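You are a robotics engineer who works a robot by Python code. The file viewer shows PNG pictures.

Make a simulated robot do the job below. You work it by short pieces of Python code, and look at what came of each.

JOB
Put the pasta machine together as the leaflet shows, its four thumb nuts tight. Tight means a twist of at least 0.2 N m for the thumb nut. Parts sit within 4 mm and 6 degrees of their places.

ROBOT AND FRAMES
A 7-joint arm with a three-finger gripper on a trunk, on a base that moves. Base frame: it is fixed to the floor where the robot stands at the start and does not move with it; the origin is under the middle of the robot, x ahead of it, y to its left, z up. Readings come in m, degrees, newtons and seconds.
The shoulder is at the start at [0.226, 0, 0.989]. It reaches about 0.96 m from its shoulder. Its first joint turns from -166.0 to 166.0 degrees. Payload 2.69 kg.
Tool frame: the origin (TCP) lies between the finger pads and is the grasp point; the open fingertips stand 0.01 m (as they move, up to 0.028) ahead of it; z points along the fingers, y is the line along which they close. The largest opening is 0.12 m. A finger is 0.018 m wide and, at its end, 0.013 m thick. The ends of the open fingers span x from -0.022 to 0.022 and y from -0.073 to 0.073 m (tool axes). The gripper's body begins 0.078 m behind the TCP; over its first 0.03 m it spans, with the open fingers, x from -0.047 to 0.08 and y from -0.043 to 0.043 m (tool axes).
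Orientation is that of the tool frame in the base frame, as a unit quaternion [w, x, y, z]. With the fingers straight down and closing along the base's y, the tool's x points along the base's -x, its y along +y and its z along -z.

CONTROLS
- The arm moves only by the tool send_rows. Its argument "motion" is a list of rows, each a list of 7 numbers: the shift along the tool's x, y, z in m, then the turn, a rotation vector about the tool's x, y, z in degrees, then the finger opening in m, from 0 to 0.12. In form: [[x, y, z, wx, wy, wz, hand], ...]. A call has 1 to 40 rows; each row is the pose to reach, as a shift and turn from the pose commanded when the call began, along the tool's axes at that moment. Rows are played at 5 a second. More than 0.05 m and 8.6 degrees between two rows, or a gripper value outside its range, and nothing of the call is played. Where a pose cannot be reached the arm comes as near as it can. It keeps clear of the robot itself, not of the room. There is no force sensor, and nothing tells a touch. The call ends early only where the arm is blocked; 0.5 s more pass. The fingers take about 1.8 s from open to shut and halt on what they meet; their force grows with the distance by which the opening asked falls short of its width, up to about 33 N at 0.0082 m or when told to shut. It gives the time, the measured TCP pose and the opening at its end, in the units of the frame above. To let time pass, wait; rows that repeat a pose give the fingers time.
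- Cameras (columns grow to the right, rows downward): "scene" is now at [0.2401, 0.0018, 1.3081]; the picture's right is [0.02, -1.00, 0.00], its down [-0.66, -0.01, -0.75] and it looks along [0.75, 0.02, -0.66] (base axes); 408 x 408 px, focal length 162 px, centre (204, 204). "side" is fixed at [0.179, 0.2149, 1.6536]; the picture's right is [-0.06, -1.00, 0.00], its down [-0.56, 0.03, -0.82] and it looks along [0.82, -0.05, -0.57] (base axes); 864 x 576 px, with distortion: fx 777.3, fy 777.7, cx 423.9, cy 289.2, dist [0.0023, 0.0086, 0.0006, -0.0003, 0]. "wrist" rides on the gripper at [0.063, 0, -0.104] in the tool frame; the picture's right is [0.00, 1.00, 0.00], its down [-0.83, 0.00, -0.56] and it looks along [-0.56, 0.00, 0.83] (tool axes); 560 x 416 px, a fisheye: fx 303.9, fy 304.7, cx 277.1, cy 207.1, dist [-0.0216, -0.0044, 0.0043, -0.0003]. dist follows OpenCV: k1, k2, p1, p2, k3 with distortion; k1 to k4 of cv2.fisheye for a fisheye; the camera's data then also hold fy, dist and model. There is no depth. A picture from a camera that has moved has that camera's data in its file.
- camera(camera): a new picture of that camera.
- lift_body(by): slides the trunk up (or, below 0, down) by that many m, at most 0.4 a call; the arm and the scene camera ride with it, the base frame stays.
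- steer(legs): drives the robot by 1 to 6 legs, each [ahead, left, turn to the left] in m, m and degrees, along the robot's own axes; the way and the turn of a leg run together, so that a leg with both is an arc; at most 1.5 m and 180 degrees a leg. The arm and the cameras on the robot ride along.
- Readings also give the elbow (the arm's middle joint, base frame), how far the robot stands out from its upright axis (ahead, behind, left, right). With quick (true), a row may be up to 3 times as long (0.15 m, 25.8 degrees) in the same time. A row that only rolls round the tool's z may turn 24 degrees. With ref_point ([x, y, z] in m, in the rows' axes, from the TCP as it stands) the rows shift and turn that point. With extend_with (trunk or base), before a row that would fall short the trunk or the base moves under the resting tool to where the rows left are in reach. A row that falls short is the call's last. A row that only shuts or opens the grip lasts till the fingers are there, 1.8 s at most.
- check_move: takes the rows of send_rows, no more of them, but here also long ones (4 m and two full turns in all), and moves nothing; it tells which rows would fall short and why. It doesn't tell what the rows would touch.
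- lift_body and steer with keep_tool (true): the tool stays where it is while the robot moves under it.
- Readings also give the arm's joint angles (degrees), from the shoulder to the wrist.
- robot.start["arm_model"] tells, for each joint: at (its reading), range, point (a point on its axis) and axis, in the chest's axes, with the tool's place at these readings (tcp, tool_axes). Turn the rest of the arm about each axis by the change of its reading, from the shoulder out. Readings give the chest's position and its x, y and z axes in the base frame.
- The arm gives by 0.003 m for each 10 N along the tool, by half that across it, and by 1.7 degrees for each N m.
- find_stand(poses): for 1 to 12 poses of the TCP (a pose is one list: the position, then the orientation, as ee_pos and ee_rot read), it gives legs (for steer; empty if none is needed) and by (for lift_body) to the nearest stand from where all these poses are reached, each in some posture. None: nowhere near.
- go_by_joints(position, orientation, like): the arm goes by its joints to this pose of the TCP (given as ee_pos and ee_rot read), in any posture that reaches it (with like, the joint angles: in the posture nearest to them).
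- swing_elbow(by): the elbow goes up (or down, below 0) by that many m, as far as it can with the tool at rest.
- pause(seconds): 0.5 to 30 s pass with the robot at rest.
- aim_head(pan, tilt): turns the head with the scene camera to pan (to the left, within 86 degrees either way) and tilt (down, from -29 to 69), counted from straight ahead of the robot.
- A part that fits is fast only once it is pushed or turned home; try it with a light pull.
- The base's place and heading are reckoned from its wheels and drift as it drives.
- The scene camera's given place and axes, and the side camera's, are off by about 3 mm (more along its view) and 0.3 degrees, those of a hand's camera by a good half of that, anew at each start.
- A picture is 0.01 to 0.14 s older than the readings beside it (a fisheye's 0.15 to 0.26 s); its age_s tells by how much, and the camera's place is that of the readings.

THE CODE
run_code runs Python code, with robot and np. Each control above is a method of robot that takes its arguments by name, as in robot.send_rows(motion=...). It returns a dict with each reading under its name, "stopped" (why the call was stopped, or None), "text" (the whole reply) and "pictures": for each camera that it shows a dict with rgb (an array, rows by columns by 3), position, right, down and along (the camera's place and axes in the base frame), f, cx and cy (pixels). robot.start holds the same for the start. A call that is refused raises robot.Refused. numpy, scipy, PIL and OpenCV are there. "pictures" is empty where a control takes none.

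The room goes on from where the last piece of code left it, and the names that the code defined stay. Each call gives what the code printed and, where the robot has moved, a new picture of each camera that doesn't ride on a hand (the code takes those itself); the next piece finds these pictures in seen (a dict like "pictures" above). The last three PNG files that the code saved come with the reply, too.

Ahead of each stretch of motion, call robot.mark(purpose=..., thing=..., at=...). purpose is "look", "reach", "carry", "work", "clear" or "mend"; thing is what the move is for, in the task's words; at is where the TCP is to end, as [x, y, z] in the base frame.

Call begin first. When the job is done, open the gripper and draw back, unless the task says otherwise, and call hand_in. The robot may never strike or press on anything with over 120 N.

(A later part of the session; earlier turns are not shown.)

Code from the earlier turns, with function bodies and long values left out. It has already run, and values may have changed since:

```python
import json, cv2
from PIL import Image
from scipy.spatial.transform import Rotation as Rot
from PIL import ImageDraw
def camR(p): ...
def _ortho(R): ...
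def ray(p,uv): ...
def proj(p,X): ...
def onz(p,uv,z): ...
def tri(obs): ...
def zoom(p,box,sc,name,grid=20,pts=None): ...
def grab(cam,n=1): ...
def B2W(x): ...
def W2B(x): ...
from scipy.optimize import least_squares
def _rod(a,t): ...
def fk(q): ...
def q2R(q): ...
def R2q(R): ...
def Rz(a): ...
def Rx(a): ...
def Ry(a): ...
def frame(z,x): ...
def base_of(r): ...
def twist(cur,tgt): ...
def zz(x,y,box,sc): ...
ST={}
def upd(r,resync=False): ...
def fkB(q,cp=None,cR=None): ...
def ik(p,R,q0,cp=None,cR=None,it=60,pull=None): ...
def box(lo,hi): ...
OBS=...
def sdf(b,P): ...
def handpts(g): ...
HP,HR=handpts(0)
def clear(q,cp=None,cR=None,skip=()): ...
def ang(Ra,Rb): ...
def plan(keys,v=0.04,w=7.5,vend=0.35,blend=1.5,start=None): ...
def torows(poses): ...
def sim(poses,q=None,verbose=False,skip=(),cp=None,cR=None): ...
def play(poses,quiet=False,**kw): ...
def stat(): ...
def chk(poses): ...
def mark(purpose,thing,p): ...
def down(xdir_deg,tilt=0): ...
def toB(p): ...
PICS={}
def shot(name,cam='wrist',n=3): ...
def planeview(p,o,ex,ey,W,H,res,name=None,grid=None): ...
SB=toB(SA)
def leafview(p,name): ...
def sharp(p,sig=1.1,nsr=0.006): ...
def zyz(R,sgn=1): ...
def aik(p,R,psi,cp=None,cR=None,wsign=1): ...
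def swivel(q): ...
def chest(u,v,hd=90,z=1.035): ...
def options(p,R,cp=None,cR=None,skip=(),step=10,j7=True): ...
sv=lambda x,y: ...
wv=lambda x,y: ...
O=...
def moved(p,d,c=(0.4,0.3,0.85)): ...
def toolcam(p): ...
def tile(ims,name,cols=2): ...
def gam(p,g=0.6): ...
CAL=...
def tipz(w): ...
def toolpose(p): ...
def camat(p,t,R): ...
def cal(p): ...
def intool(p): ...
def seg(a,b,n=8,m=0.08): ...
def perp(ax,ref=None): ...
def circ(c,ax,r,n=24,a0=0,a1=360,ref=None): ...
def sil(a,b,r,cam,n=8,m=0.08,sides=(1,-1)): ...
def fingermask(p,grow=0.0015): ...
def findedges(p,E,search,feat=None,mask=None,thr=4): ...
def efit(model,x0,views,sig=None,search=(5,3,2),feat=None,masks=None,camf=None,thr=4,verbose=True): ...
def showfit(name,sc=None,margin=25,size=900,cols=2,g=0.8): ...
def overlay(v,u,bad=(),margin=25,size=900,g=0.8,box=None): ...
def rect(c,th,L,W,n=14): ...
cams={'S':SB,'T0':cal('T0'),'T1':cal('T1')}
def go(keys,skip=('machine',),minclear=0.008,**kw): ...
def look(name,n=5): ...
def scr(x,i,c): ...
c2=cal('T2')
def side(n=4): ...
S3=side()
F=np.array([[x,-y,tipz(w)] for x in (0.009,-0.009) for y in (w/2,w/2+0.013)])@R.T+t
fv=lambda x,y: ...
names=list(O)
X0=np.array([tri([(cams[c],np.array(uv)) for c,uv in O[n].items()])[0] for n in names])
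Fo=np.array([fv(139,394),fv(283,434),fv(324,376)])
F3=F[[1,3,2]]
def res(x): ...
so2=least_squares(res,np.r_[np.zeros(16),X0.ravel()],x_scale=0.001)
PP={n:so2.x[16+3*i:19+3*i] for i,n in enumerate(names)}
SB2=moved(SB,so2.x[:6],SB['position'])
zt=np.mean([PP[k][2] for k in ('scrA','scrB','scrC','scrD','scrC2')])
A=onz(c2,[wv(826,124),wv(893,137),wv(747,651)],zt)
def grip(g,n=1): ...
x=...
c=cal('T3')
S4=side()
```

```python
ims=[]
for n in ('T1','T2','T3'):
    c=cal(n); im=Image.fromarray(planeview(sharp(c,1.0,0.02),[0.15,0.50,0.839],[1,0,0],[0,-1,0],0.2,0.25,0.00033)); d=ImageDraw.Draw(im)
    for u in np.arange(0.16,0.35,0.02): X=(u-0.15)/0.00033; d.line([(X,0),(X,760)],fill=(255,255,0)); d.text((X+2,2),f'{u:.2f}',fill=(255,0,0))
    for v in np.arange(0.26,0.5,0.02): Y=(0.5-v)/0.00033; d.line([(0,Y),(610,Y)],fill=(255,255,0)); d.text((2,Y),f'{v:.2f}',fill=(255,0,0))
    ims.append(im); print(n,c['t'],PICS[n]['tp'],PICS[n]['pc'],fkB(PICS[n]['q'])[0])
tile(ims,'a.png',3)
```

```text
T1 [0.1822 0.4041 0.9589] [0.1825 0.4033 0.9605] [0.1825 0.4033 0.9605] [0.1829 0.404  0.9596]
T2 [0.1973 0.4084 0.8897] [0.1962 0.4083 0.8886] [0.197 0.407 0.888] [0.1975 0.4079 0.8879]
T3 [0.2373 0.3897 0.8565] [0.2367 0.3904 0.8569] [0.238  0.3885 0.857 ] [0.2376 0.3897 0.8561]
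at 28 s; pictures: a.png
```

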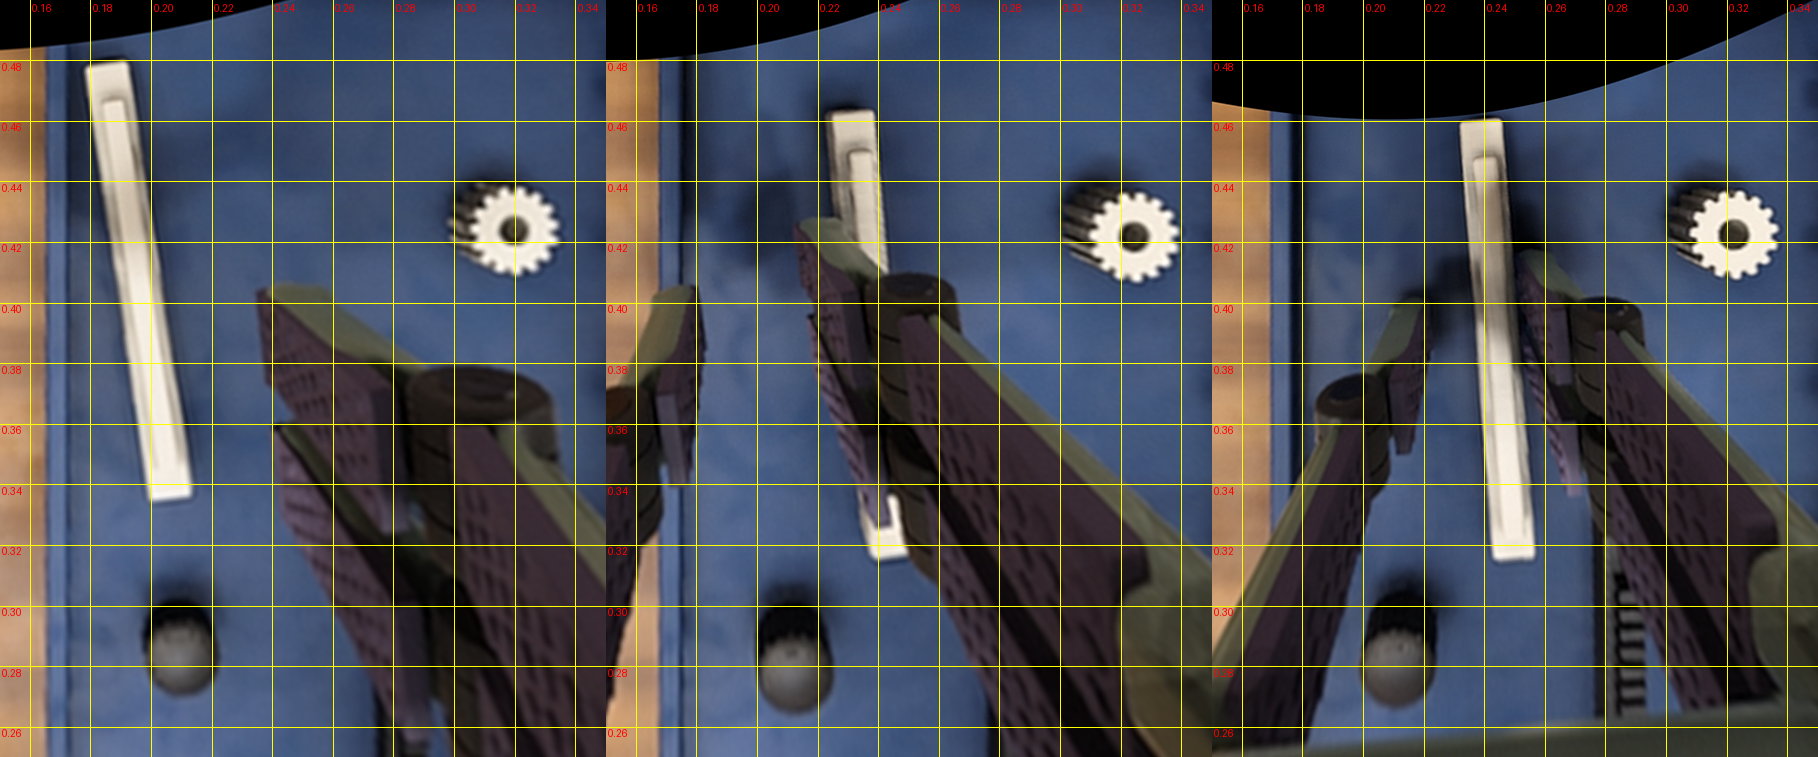

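```python
def flow(a,b,box):
    x0,y0,x1,y1=box; A=a.astype(np.float32).mean(2)[y0:y1,x0:x1];B=b.astype(np.float32).mean(2)[y0:y1,x0:x1]
    w=np.eye(2,3,dtype=np.float32); _,w=cv2.findTransformECC(A,B,w,cv2.MOTION_TRANSLATION,(3,100,1e-6),None,3); return w[:,2].round(2)
p1=shot('T3b',n=3)
r=robot.pause(seconds=0.5); upd(r); stat()
p2=shot('T3c',n=3)
for p in (p1,p2): print(p['age_s'],toolpose(p)[0],flow(PICS['T3']['f32'],p['f32'],(415,80,490,170)),flow(PICS['T3']['f32'],p['f32'],(260,2,330,60)))
```

```text
t 28.6 p [0.2368 0.3903 0.8569] err mm [-1.2  1.8 -0.1] deg [ 0.15 -0.21 -0.1 ] w 0.0317 q [-71.4  98.   91.8  74.2  81.6  90.3  -8.2] elbow [0.255 0.029 1.084] chest z 1.034
0.182 [0.2373 0.3897 0.8565] [-0. -0.] [-0.  0.]
0.19 [0.2375 0.3896 0.8565] [0.5  1.08] [0.06 0.72]
at 29 s; pictures: scene, side
```

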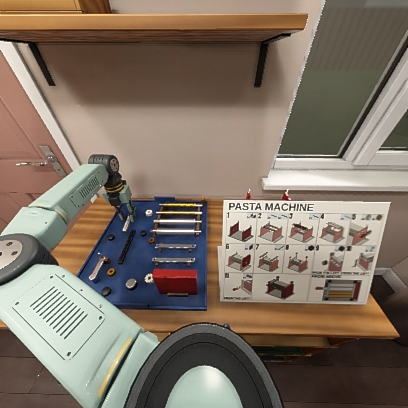

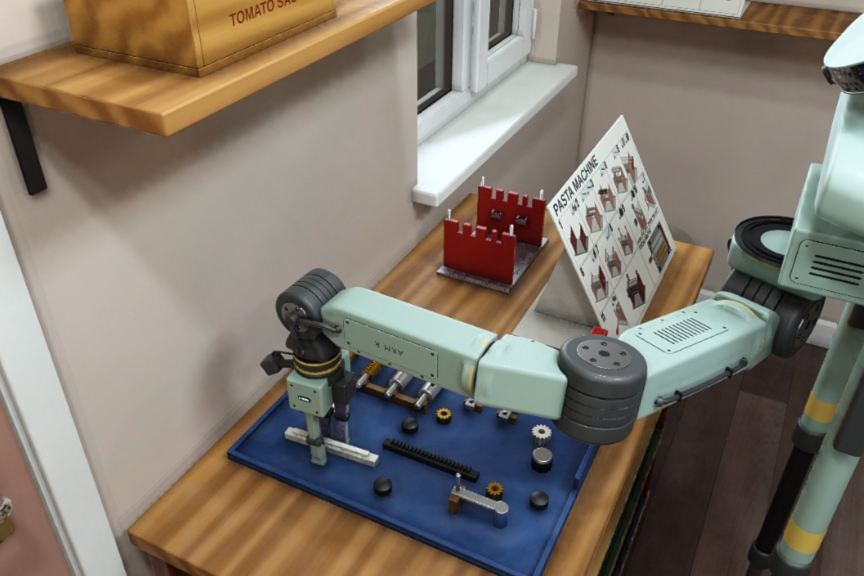

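```python
def toolpose(p):
    R=_ortho(camR(p)).T@CAL['Rs']; t=p['position']-R@CAL['stated']
    return (t+p['tp'])/2,R
def look(name,n=5,wait=True):
    if wait: upd(robot.pause(seconds=0.5))
    p=shot(name,n=n); t,R=toolpose(p)
    print(name,'tool',t.round(4),'vs cmd mm',((t-ST['pc'])*1000).round(1),'deg',np.degrees(Rot.from_matrix(R@ST['Rc'].T).as_rotvec()).round(2),'w',ST['w']); return cal(p)
c=cal('T3c')
x=efit(lambda x,i,c:rect([x[0],x[1],zt],x[2],x[3],x[4]),[0.244,0.388,94.2,0.146,0.0144],[c],[.01,.01,5,.003,.001],search=(4,2),masks=[None])
tgt=ST['pc']+np.r_[x[:2]-c['t'][:2],0]; print(tgt)
play([((ST['pc']+tgt)/2,down((95.5+x[2])/2),0.026),(tgt,down(x[2]),0.02),(tgt,down(x[2]),0.0)])
c=look('T4'); zoom(sharp(PICS['T4']),(100,0,460,340),2.6,'b.png')
```

```text
n 36 med px 0.12 x [ 0.2442  0.3874 94.3894  0.1464  0.0141] sd [0.     0.0001 0.0502 0.0002 0.0001]
[0.2451 0.386  0.857 ]
t 30.2 p [0.245  0.3871 0.8572] err mm [-0.1  1.1  0.2] deg [ 0.26 -0.    0.02] w 0.014 q [-72.   98.1  91.7  76.3  81.6  90.1  -8.6] elbow [0.254 0.025 1.086] chest z 1.034
T4 tool [0.2449 0.3871 0.8565] vs cmd mm [-0.2  1.2 -0.5] deg [ 0.09 -0.05 -0.08] w 0.014
at 31 s; pictures: scene, side, b.png
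```

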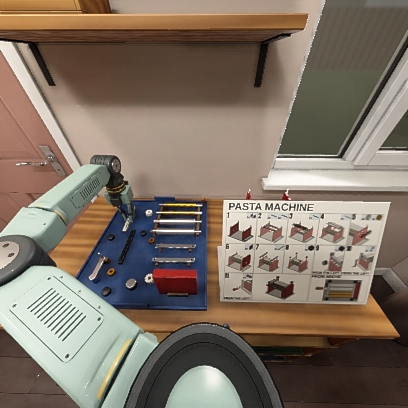

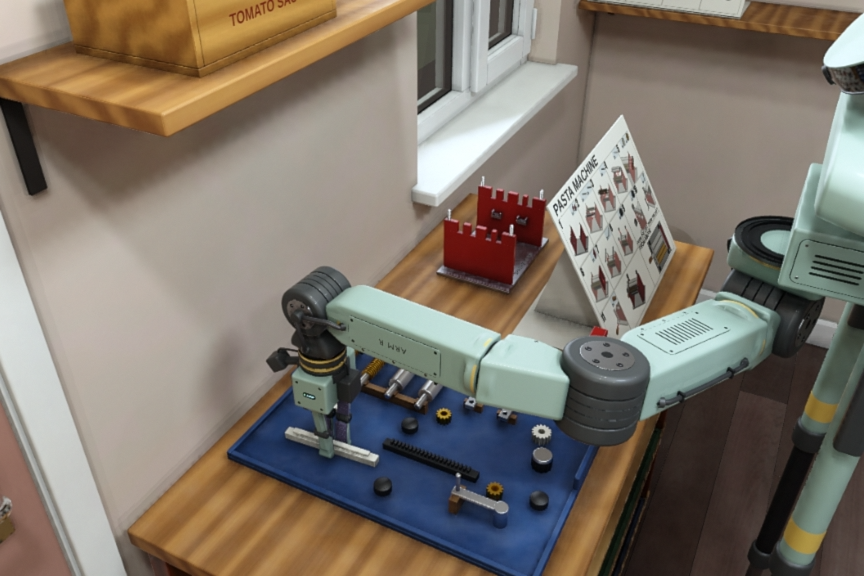

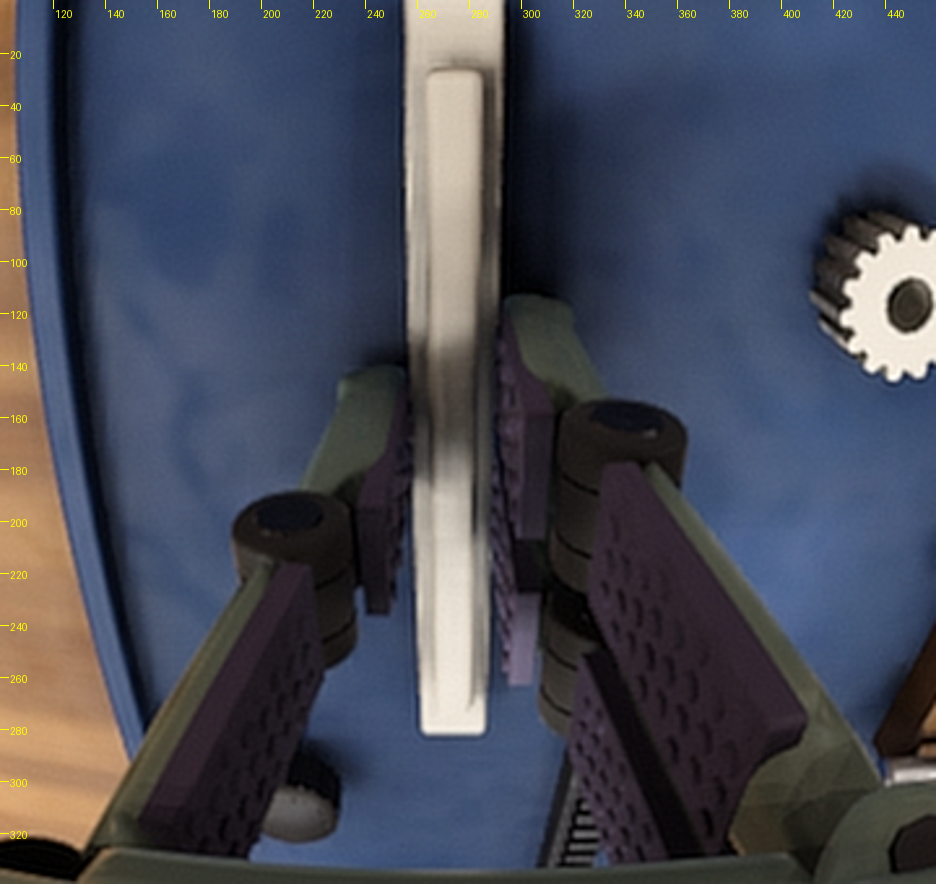

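```python
mark('carry','scraper',[0.845,0.417,0.915])
go([([0.255,0.387,0.92],down(90),None),([0.50,0.40,1.01],down(20),None)])
print(swivel(ST['q']))
for psi in (55,60,65,70,75,80):
    q=aik(ST['pc'],ST['Rc'],psi); ps=plan([([0.845,0.417,1.01],down(0),None),([0.845,0.417,0.915],None,None)])
    print(psi,q.round(0),fkB(q)[2][3].round(3),sim(ps,q,skip=('machine',)))
```

```text
rows 14 clear (0.072, 'wrist-shelf', 12) | t 33.8 p [0.4998 0.4007 1.0088] err mm [-0.2  0.7 -1.2] deg [ 0.05 -0.1   0.19] w 0.014 q [-55.9 108.3  77.2  88.3  71.7 102.7  33.3] elbow [0.319 0.098 1.159] chest z 1.034
85.8201833742007
55 [-57. 130.  99.  88.  50.  84.  44.] [0.366 0.064 1.26 ] (array([-11.8258, 114.2343, 103.3826,  76.7365,  63.2125,  83.6057,  29.5121]), np.float64(0.0), (0.034, 'elbow-leaf', 13))
60 [-57. 126.  95.  88.  54.  87.  42.] [0.355 0.069 1.244] (array([-11.8258, 114.2343, 103.3826,  76.7365,  63.2125,  83.6057,  29.5121]), np.float64(0.0), (0.034, 'elbow-leaf', 13))
65 [-58. 123.  92.  88.  57.  90.  40.] [0.345 0.074 1.228] (array([-11.935 , 113.8055, 102.7819,  76.7366,  63.7899,  83.9997,  29.3144]), np.float64(0.0), (0.033, 'elbow-leaf', 13))
70 [-58. 119.  88.  88.  61.  93.  38.] [0.337 0.079 1.211] (array([-12.4427, 111.4312,  99.5285,  76.7369,  66.9339,  86.1997,  28.3015]), np.float64(0.0), (0.027, 'elbow-leaf', 12))
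75 [-57. 116.  84.  88.  64.  96.  36.] [0.33  0.085 1.194] (array([-12.8054, 108.9837,  96.2806,  76.7371,  70.0979,  88.4994,  27.3952]), np.float64(0.0), (0.021, 'elbow-leaf', 12))
80 [-57. 112.  81.  88.  68.  99.  35.] [0.324 0.091 1.176] (array([-13.0207, 106.472 ,  93.0305,  76.7374,  73.2859,  90.8922,  26.6033]), np.float64(0.0), (0.016, 'elbow-leaf', 12))
at 34 s; pictures: scene, side
```

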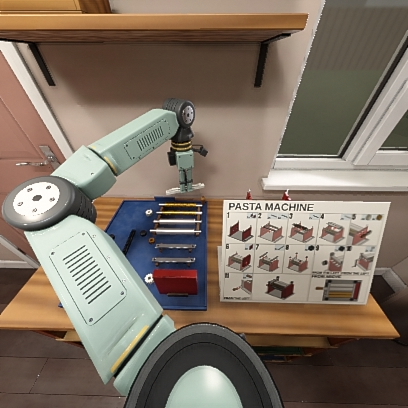

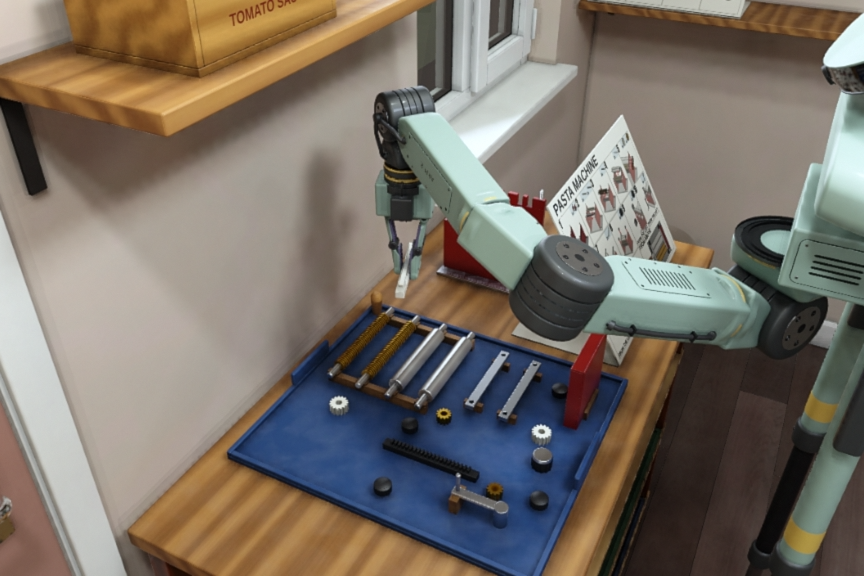

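```python
def swing(by):
    r=robot.swing_elbow(by=by); upd(r); print('swing',r['stopped'],'psi',round(swivel(ST['q']),1)); stat()
swing(0.065)
c=look('R0',wait=False); zoom(sharp(c),(0,0,560,340),2.4,'a.png')
go([([0.78,0.417,1.01],down(0),None)]); print(swivel(ST['q']),clear(ST['q']))
c=look('M0'); zoom(gam(sharp(c),0.8),(0,0,560,340),2.4,'b.png')
```

```text
swing None psi 68.4
t 34.8 p [0.5    0.4005 1.0091] err mm [-0.   0.5 -0.9] deg [0.21 0.1  0.19] w 0.014 q [-57.5 120.3  89.1  88.4  59.8  91.5  38.2] elbow [0.338 0.076 1.218] chest z 1.035
R0 tool [0.5006 0.4007 1.0101] vs cmd mm [0.6 0.7 0.1] deg [0.25 0.13 0.07] w 0.014
rows 10 clear (0.064, 'wrist-bracket', 6) | t 37.1 p [0.7777 0.4184 1.0108] err mm [-2.3  1.4  0.8] deg [ 0.25 -0.05  0.13] w 0.014 q [-21.2 113.1  86.1  76.8  68.3  98.5  31.7] elbow [0.495 0.202 1.176] chest z 1.034
78.03158061377952 (0.069, 'wrist-bracket')
M0 tool [0.7779 0.4188 1.01  ] vs cmd mm [-2.1  1.8  0. ] deg [ 0.26 -0.01  0.05] w 0.014
at 38 s; pictures: scene, side, a.png, b.png
```

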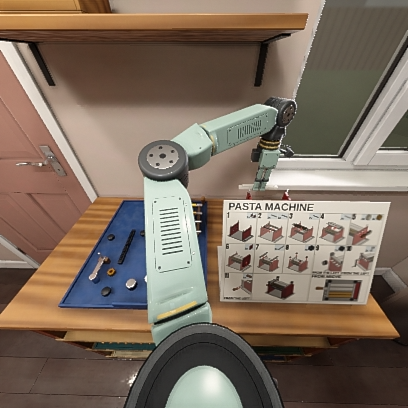

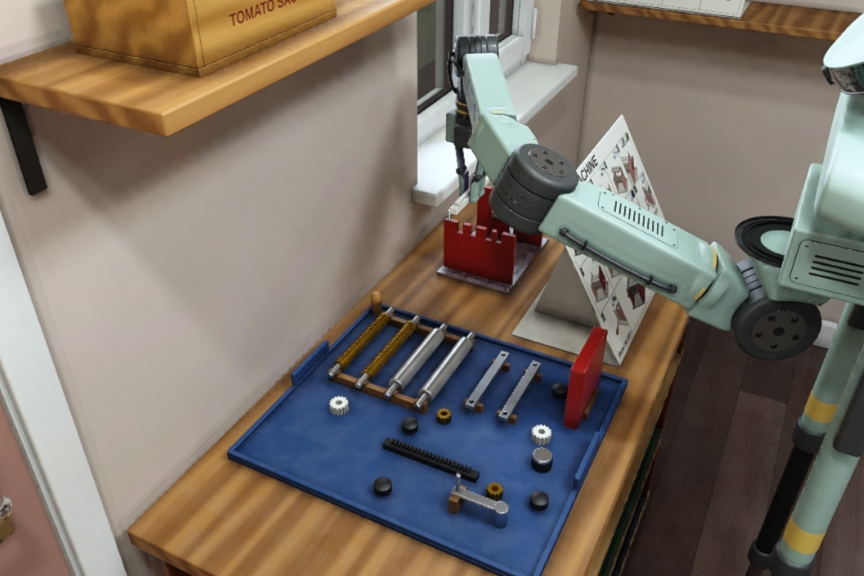

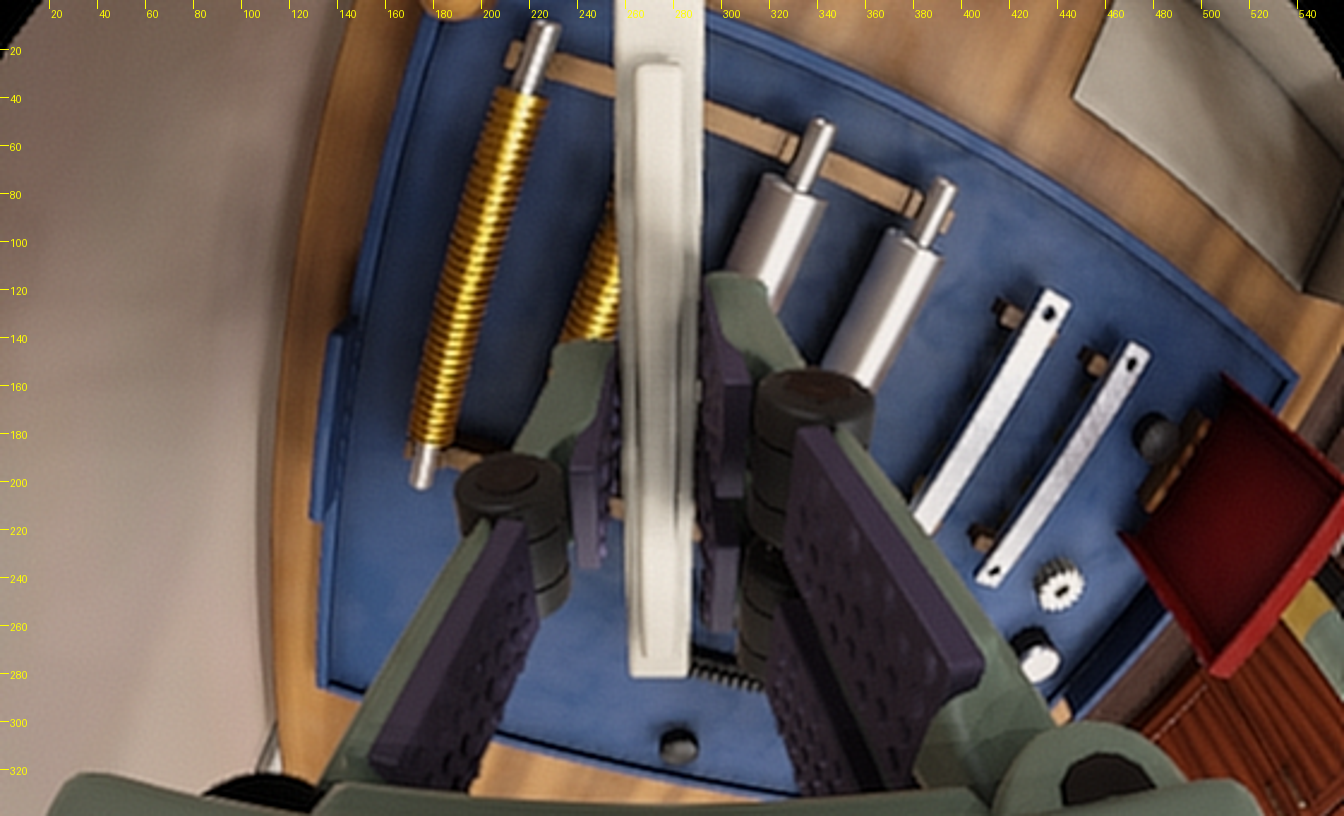

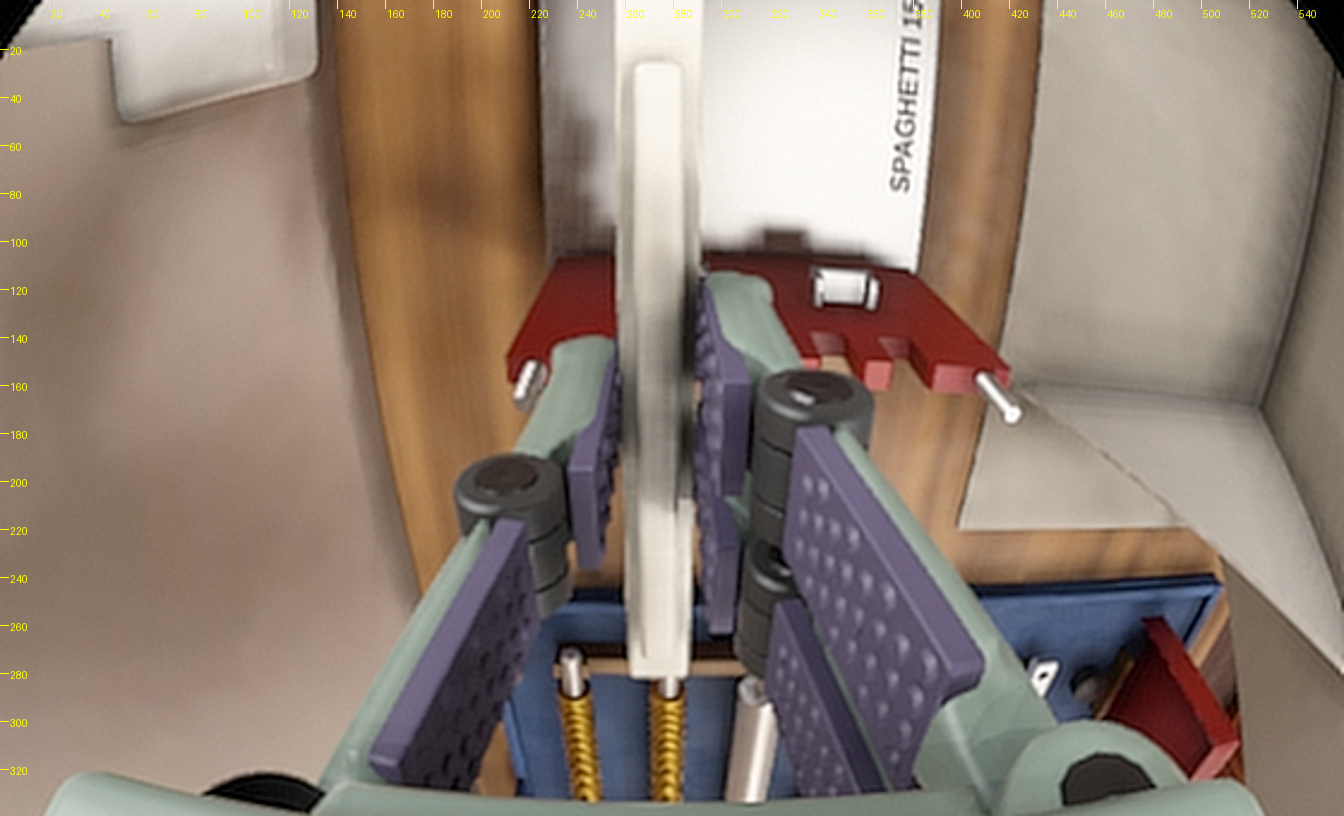

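```python
def armframes(q,cp=None,cR=None):
    cp=ST['cp'] if cp is None else cp; cR=ST['cR'] if cR is None else cR
    t,R,pts,axs=fkB(q,cp,cR); return t,R,pts,axs
S5=side(2); t,R,pts,axs=armframes(ST['q'])
E=[circ(pts[3]+k*0.052*axs[3],axs[3],0.05,30)[:,:3] for k in (1,-1)]+[circ(pts[5]+k*0.04*axs[5],axs[5],0.035,20)[:,:3] for k in (1,-1)]
E+=[sil(pts[4],pts[5],0.04,S5['position'],8)[:,:3],sil(pts[1],pts[1]+axs[2]*0.33,0.05,S5['position'],8)[:,:3]]
E+=[np.array([[0.623,0.221,1.087],[1.045,0.22,1.087],[0.6237,0.0706,0.827]])]
zoom(S5,(400,10,780,380),3.5,'a.png',20,proj(S5,np.vstack(E)))
C5=toB(grab('scene',3)); print(tri([(SB2,np.array((546.5,206))),(C5,np.array((223.5,200.3)))]))
zoom(C5,(120,80,400,320),4.5,'b.png',20,proj(C5,np.vstack(E)))
```

```text
(array([0.6233, 0.2212, 1.0812]), [[0.0, 0.1], [0.0, -0.1]])
at 38 s; pictures: a.png, b.png
```

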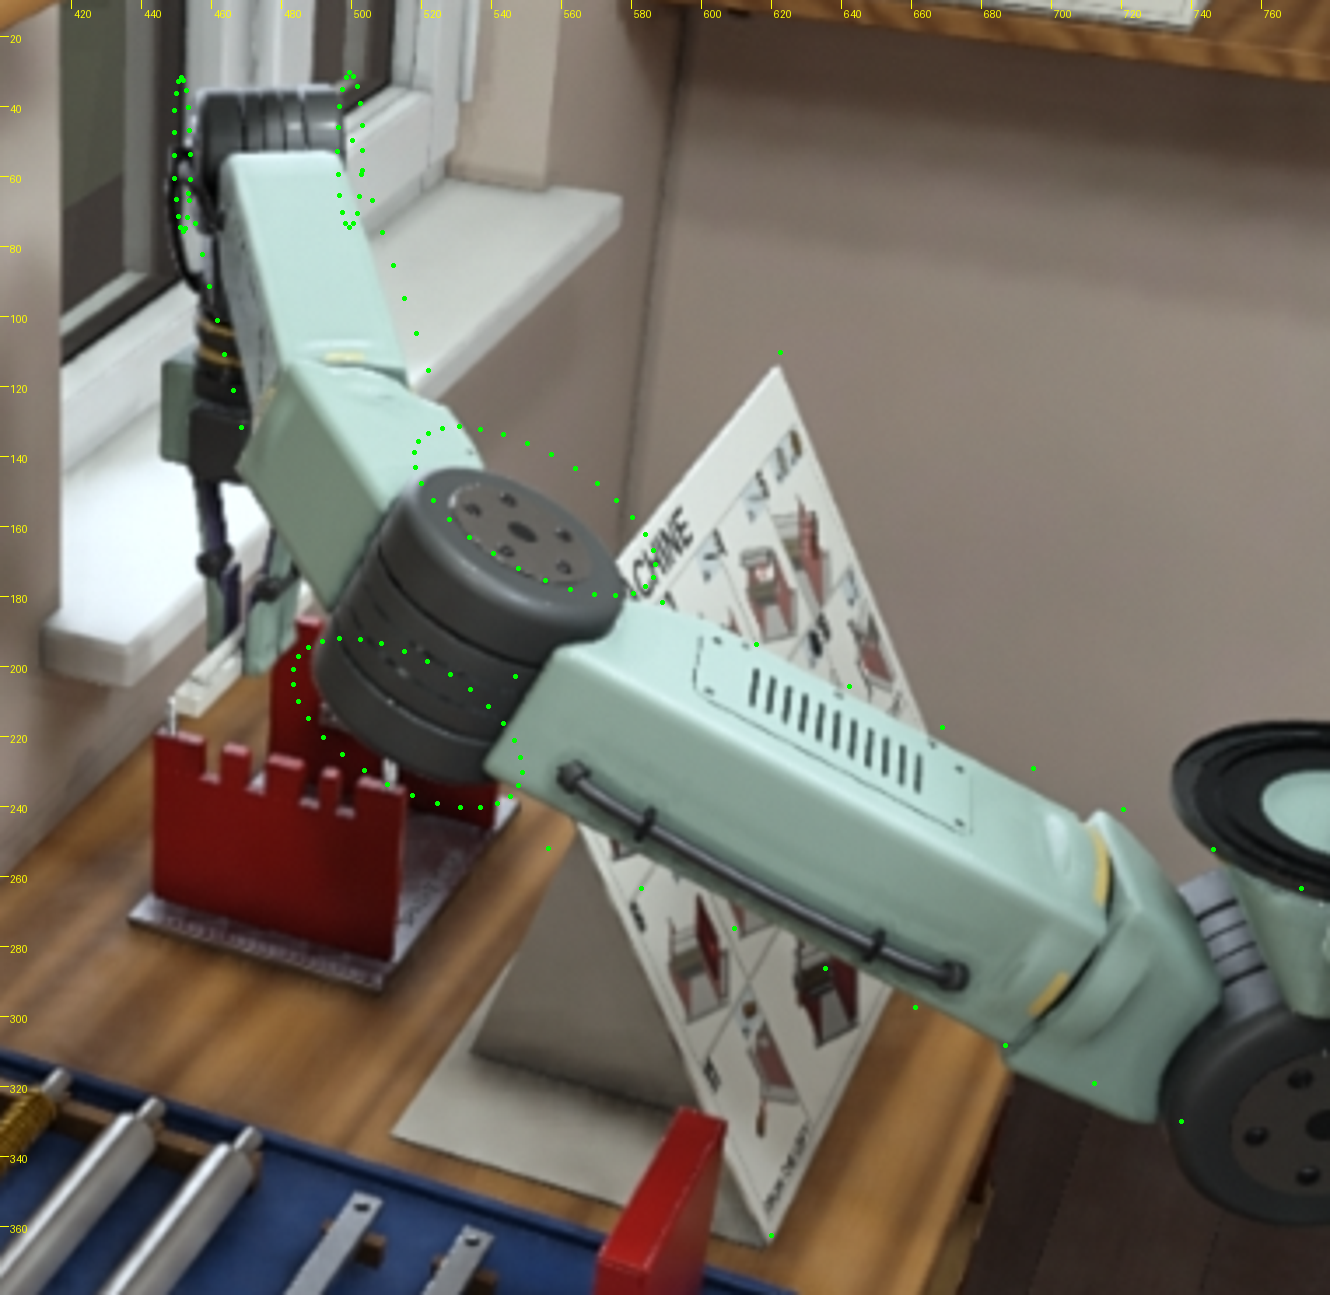

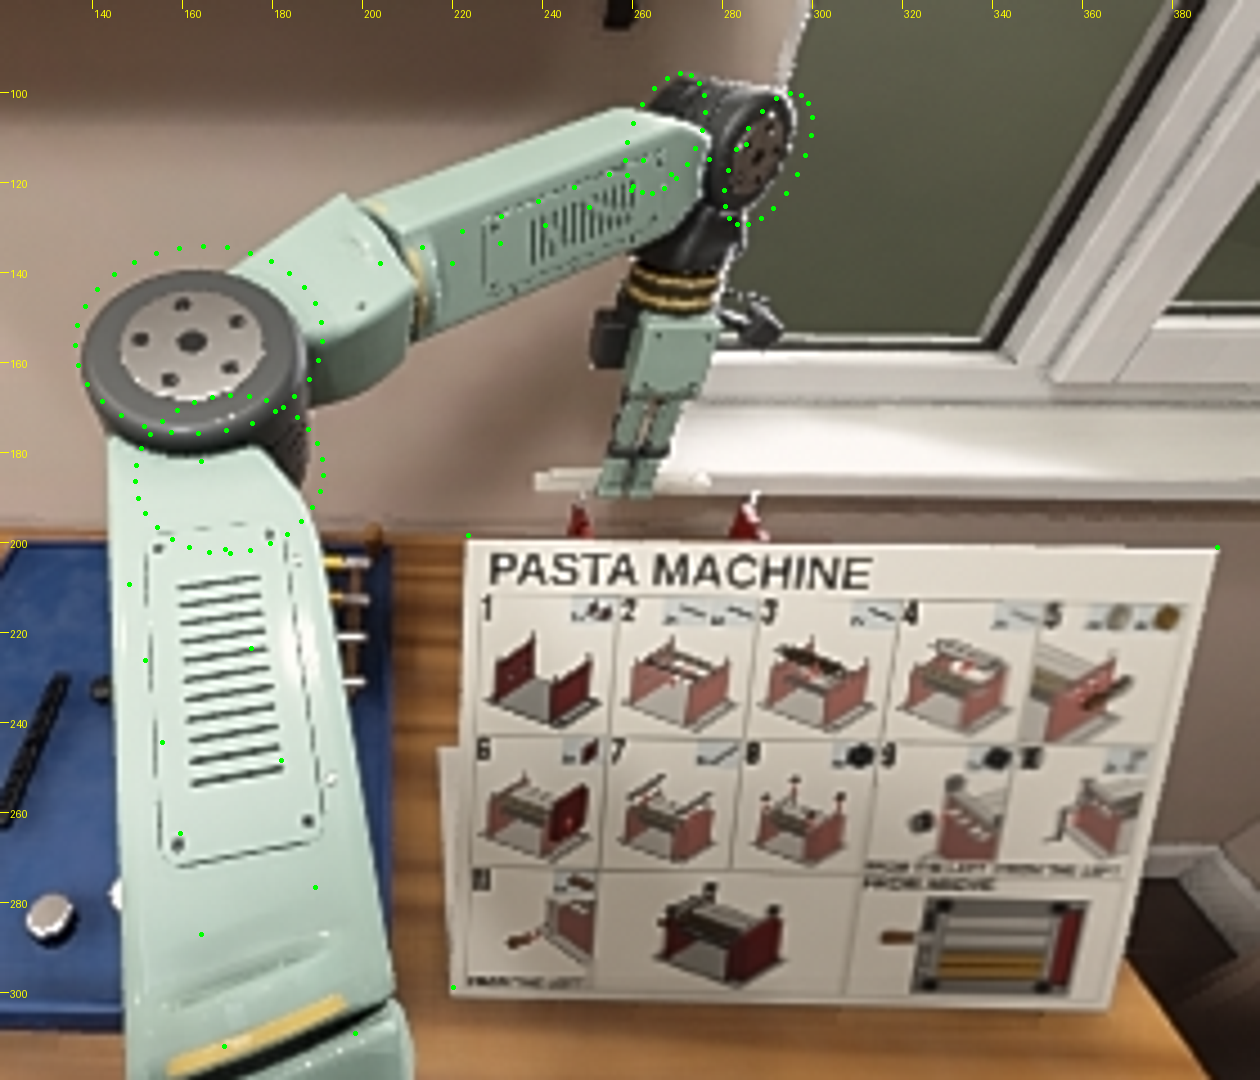

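```python
def clear(q,cp=None,cR=None,skip=()):
    t,R,pts,_=fkB(q,cp,cR); L=np.linspace(0,1,14)[:,None]
    parts={'upper':(pts[1]+L*(pts[3]-pts[1]),0.053),'elbow':(pts[3][None],0.065),'fore':(pts[3]+L*(pts[5]-pts[3]),0.05-0.012*L[:,0]),'wrist':(pts[5][None],0.05),'hand':(t+HP@R.T,HR)}
    best=(9,'')
    for k,b in OBS.items():
        if k in skip: continue
        for n,(P,rad) in parts.items():
            d=(sdf(b,P)-rad).min()
            if d<best[0]: best=(round(float(d),3),n+'-'+k)
    return best
OBS['leaf']=(np.array([0.834,0.146,0.953]),Rx(-30),np.array([0.212,0.003,0.151]))
HR=HR.copy(); HR[-3:]=0.04
go([([0.872,0.417,1.005],down(0),None)]); print(swivel(ST['q']),clear(ST['q']))
c=look('M1'); zoom(gam(sharp(c,1.0,0.015),0.8),(160,0,480,300),4.4,'a.png',10)
zoom(gam(sharp(cal('M0'),1.0,0.015),0.8),(190,70,450,200),5.5,'b.png',10)
```

```text
rows 6 clear (0.03, 'elbow-leaf', 5) | t 39.2 p [0.8709 0.4183 1.0042] err mm [-1.1  1.3 -0.8] deg [ 0.25 -0.05  0.13] w 0.014 q [ -6.3 112.1  89.7  65.3  70.   99.2  29.2] elbow [0.581 0.217 1.17 ] chest z 1.034
77.89341387664683 (0.029, 'elbow-leaf')
M1 tool [0.8709 0.4196 1.005 ] vs cmd mm [-1.1  2.6 -0. ] deg [0.25 0.04 0.07] w 0.014
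at 40 s; pictures: scene, side, a.png, b.png
```

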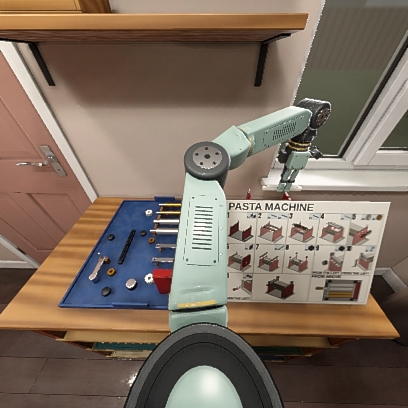

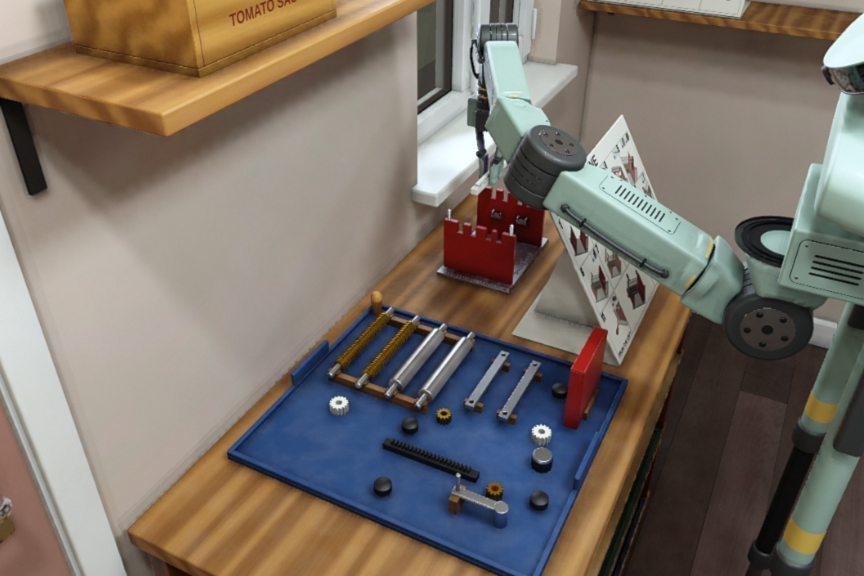

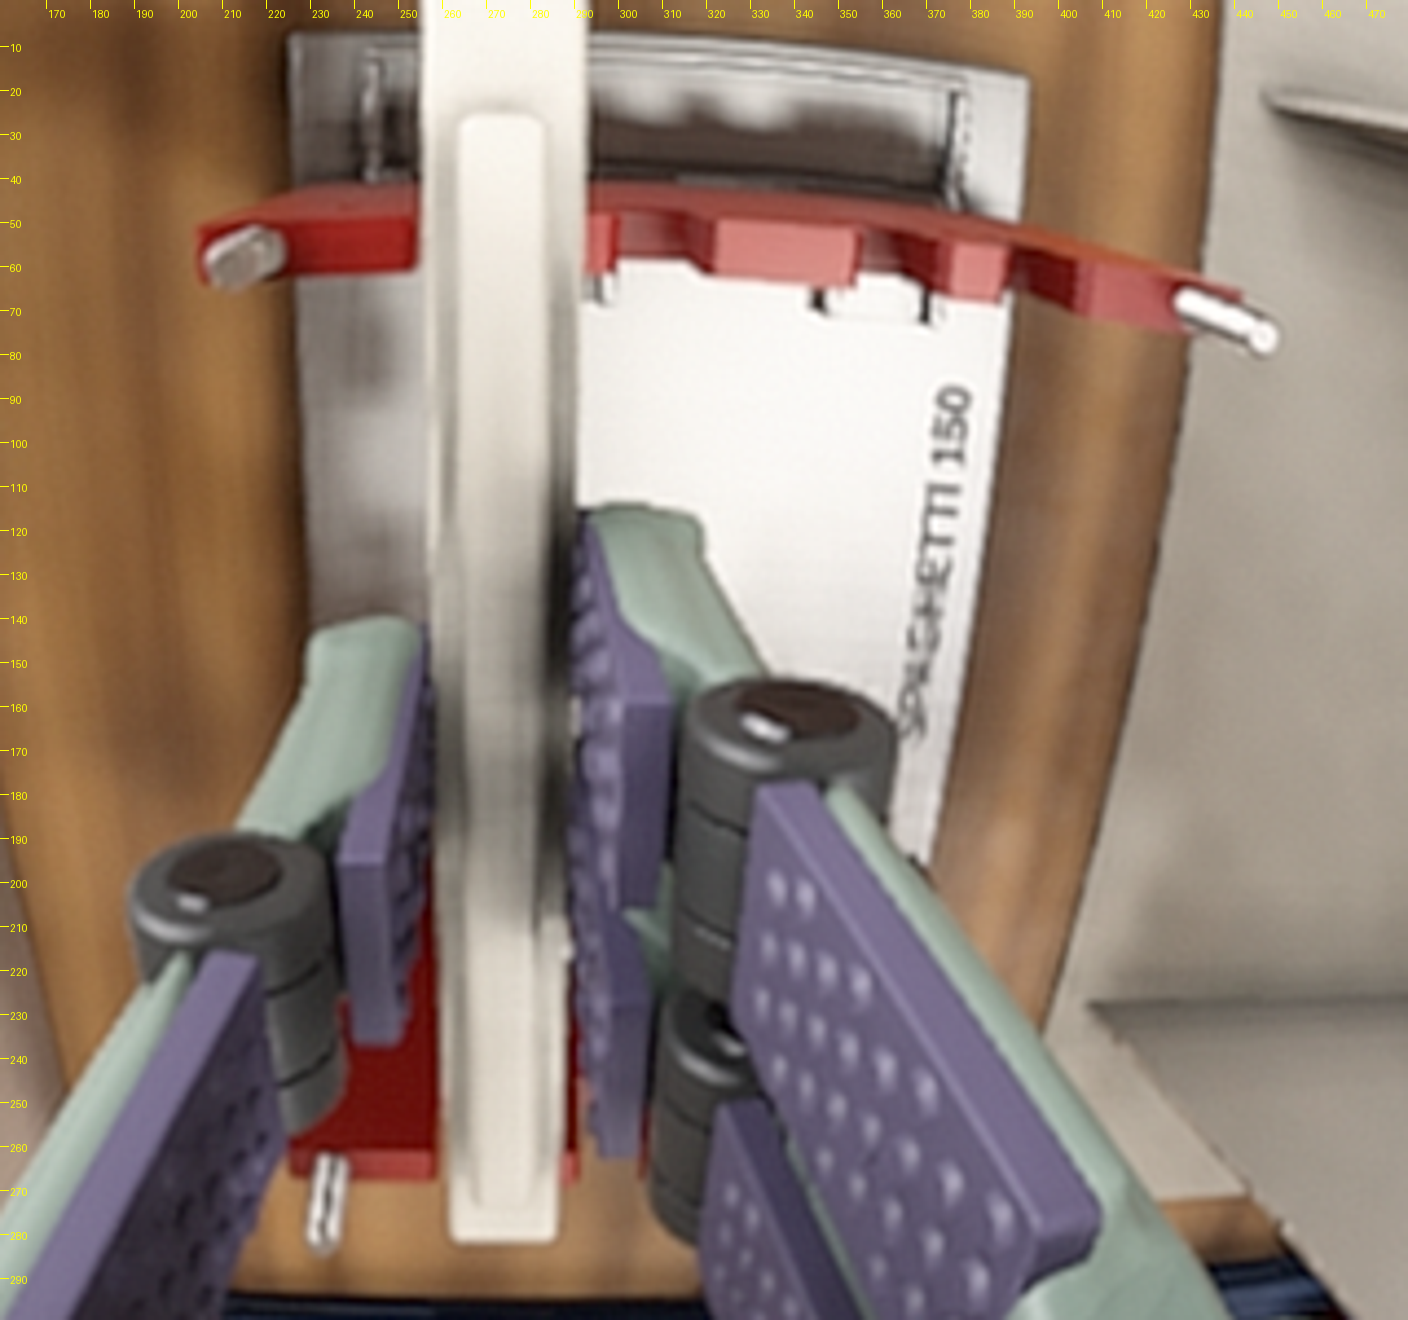

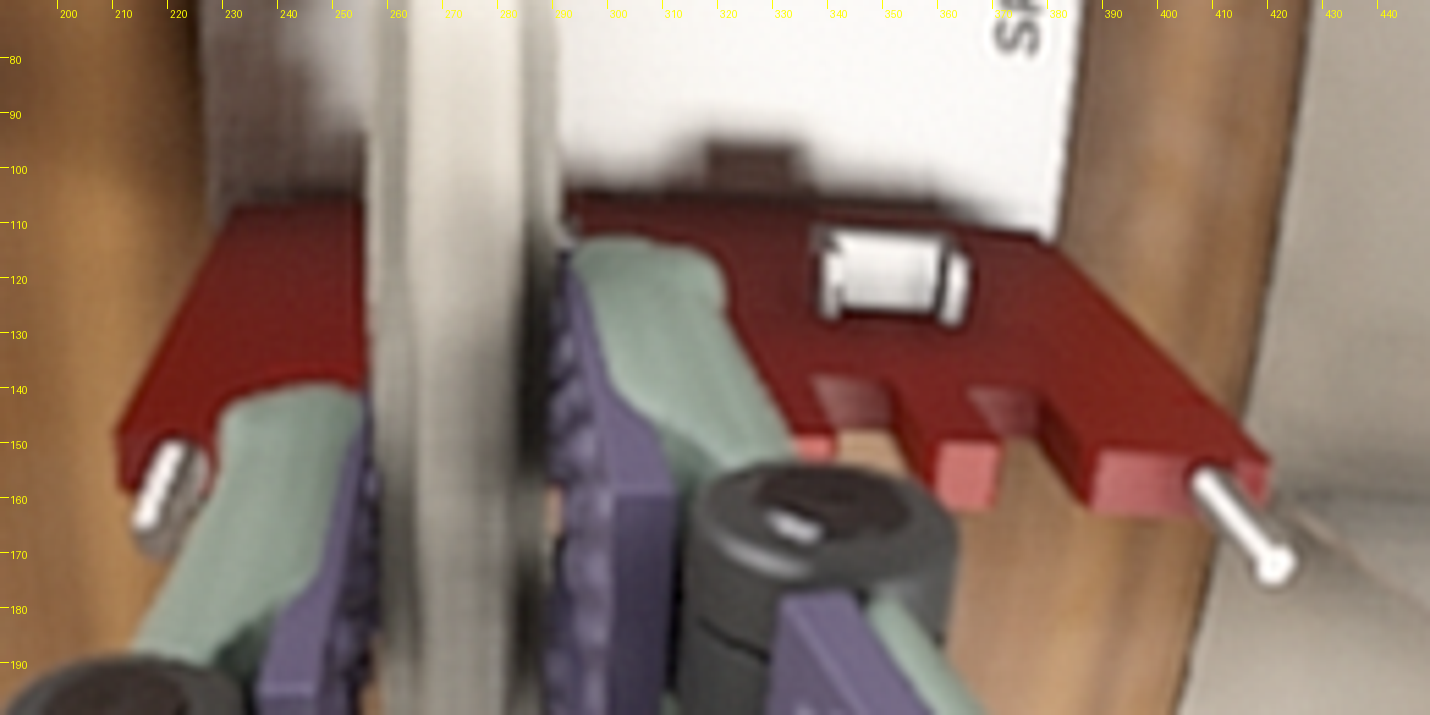

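```python
m1=lambda x,y:zz(x,y,(160,0),4.4); m0=lambda x,y:zz(x,y,(190,70),5.5); ms=lambda x,y:zz(x,y,(425,165),9)
PN=['u','v','z','yaw','G','T','L','H','s1','s2','s3','s4','sw','sd','ys','hs','bl','br','bw','c1','c2','cz','cw','cl','ch']
P0=dict(u=0.846,v=0.387,z=0.932,yaw=0,G=0.075,T=0.007,L=0.072,H=0.103,s1=0.040,s2=0.013,s3=-0.017,s4=-0.037,sw=0.0053,sd=0.02,ys=0.063,hs=0.022,bl=0.103,br=0.11,bw=0.075,c1=0.027,c2=-0.027,cz=0.04,cw=0.01,cl=0.011,ch=0.013)
FE={'M1':[('G+T,L,0',197,229),('G,L,0',202,283),('G+T,-L,0',1243,291),('G+T,s2-sw,0',719,218),('G+T,s3+sw,0',858,230),('G,s2-sw,0',712,274),('G,s3+sw,0',855,286),
('G+T,s3-sw,0',952,242),('G+T,s4+sw,0',1008,247),('G,s3-sw,0',946,297),('G,s4+sw,0',1003,301),('G+T,s4-sw,0',1081,260),('G,s4-sw,0',1075,317),('G+T,s2+sw,0',619,214),('G,s2+sw,0',617,268),
('G+T/2,ys,hs',229,265),('G+T/2,-ys,hs',1263,337),('-G,L,0',289,1152),('-G-T,L,0',290,1177),('-G-T/2,ys,hs',324,1237),('br,bw,-H',288,33),('br,-bw,-H',1030,77),('G-cl,c2+cw,-cz',808,318),('G-cl,c2-cw,-cz',938,328)],
'M0':[('-G,L,-H',230,206),('-G,-L,-H',1050,238),('-G,L,0',116,432),('-G-T,L,0',120,491),('-G,-L,0',1270,457),('-G-T,-L,0',1268,507),('-G,s3-sw,0',938,441),('-G,s4+sw,0',999,442),('-G-T,s3-sw,0',936,506),('-G-T,s4+sw,0',996,507),
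('-G,s4-sw,0',1098,450),('-G-T,s4-sw,0',1090,511),('-G,s3+sw,0',835,438),('-G,s3+sw,-sd',809,375),('-G,s3-sw,-sd',885,379),('-G,s4+sw,-sd',965,387),('-G,s4-sw,-sd',1038,391),('-G-T/2,ys,hs',157,534),('-G-T/2,-ys,hs',1275,565),('-G,c2+cw,-cz',821,320),('-G,c2-cw,-cz',964,324),('-G+cl,c2-cw,-cz',969,256)],
'S':[('-G-T,L,0',170,492),('-G-T,-L,0',818,645),('-G-T,L,-H',168,910),('-G-T,-L,-H',785,1075),('G,L,0',478,194),('G,-L,0',1083,325),('G,-L,-H',1047,735),('-G-T/2,ys,hs',220,402),('-G-T/2,-ys,hs',781,541),('G+T/2,ys,hs',523,104),('G+T/2,-ys,hs',1052,224),
('-bl,bw,-H',102,962),('-bl,-bw,-H',760,1140),('br,-bw,-H',1115,677),('-G-T,s1+sw,0',300,518),('-G-T,s1-sw,0',347,532),('-G-T,s2+sw,0',414,548),('-G-T,s2-sw,0',462,562),('-G-T,s3+sw,0',553,583),('-G-T,s3-sw,0',600,596),('-G-T,s4+sw,0',645,605),('-G-T,s4-sw,0',694,619),
('G-cl,c1+cw,-cz-ch',595,470),('G-cl,c1-cw,-cz-ch',686,488),('G-cl,c2+cw,-cz-ch',820,524),('G-cl,c2-cw,-cz-ch',912,544),('G-cl,c1-cw,-cz',688,438),('G-cl,c2-cw,-cz',914,494)]}
conv={'M1':m1,'M0':m0,'S':ms}; cm={'M1':cal('M1'),'M0':cal('M0'),'S':SB2}
code={k:[(compile('('+e+')','','eval'),conv[k](x,y)) for e,x,y in v] for k,v in FE.items()}
def res(x):
    P=dict(zip(PN,x)); n=len(PN); R=Rz(P['yaw']); o=np.array([P['u'],P['v'],P['z']]); r=[]
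    for j,k in enumerate(('M1','M0','S')):
        c=moved(cm[k],x[n+6*j:n+6*j+6],cm[k]['position'] if k!='S' else (0.4,0.3,0.85))
        X=np.array([eval(e,{},P) for e,_ in code[k]])@R.T+o; r+=list(((proj(c,X)-[uv for _,uv in code[k]])/0.5).ravel())
    sg=[.0006]*3+[.002]*3
    return np.r_[r,x[n:]/np.array(sg+sg+[.003]*3+[.004]*3)]
so=least_squares(res,np.r_[[P0[k] for k in PN],np.zeros(18)],x_scale=0.001,loss='soft_l1',f_scale=1.5); sd=np.sqrt(np.diag(np.linalg.inv(so.jac.T@so.jac)))
MP=dict(zip(PN,so.x)); print({k:(round(v*1000,1),round(e*1000,1)) for k,v,e in zip(PN,so.x,sd)}); print(so.x[len(PN):].reshape(3,6)*1000); print(np.sqrt((so.fun**2).mean()),np.abs(so.fun).max())
ci=intool('M1')
x=efit(lambda x,i,c:rect([x[0],x[1],x[2]],x[3],0.146,0.014),[0,0,0.018,0],[ci],[.003,.003,.002,2],search=(4,2),masks=[None]); showfit('a.png')
```

```text
{'u': (np.float64(837.9), np.float64(0.6)), 'v': (np.float64(388.2), np.float64(0.7)), 'z': (np.float64(932.9), np.float64(0.9)), 'yaw': (np.float64(-33.9), np.float64(106.3)), 'G': (np.float64(74.7), np.float64(0.4)), 'T': (np.float64(7.7), np.float64(0.2)), 'L': (np.float64(71.8), np.float64(0.3)), 'H': (np.float64(104.0), np.float64(0.7)), 's1': (np.float64(37.5), np.float64(0.9)), 's2': (np.float64(11.5), np.float64(0.2)), 's3': (np.float64(-19.7), np.float64(0.2)), 's4': (np.float64(-40.2), np.float64(0.3)), 'sw': (np.float64(6.1), np.float64(0.1)), 'sd': (np.float64(20.9), np.float64(0.7)), 'ys': (np.float64(63.4), np.float64(0.3)), 'hs': (np.float64(20.4), np.float64(0.4)), 'bl': (np.float64(106.9), np.float64(1.4)), 'br': (np.float64(115.1), np.float64(0.7)), 'bw': (np.float64(75.8), np.float64(0.4)), 'c1': (np.float64(24.9), np.float64(0.8)), 'c2': (np.float64(-29.4), np.float64(0.4)), 'cz': (np.float64(44.9), np.float64(0.7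)), 'cw': (np.float64(11.0), np.float64(0.3)), 'cl': (np.float64(10.7), np.float64(0.3)), 'ch': (np.float64(12.8), np.float64(0.9))}
[[ 0.3131  0.5531  0.2191 -3.3983 -0.4838 -1.1607]
 [-0.3058 -0.6237 -0.1907  0.2861 -1.0691  1.285 ]
 [-0.1539  1.0633 -0.6639  2.9714 -5.6822 -1.5449]]
1.2831899955448327 5.629286188363608
n 32 med px 0.35 x [ 0.0008 -0.      0.0171 -0.0233] sd [0.0008 0.     0.0007 0.0574]
at 40 s; pictures: a.png
```

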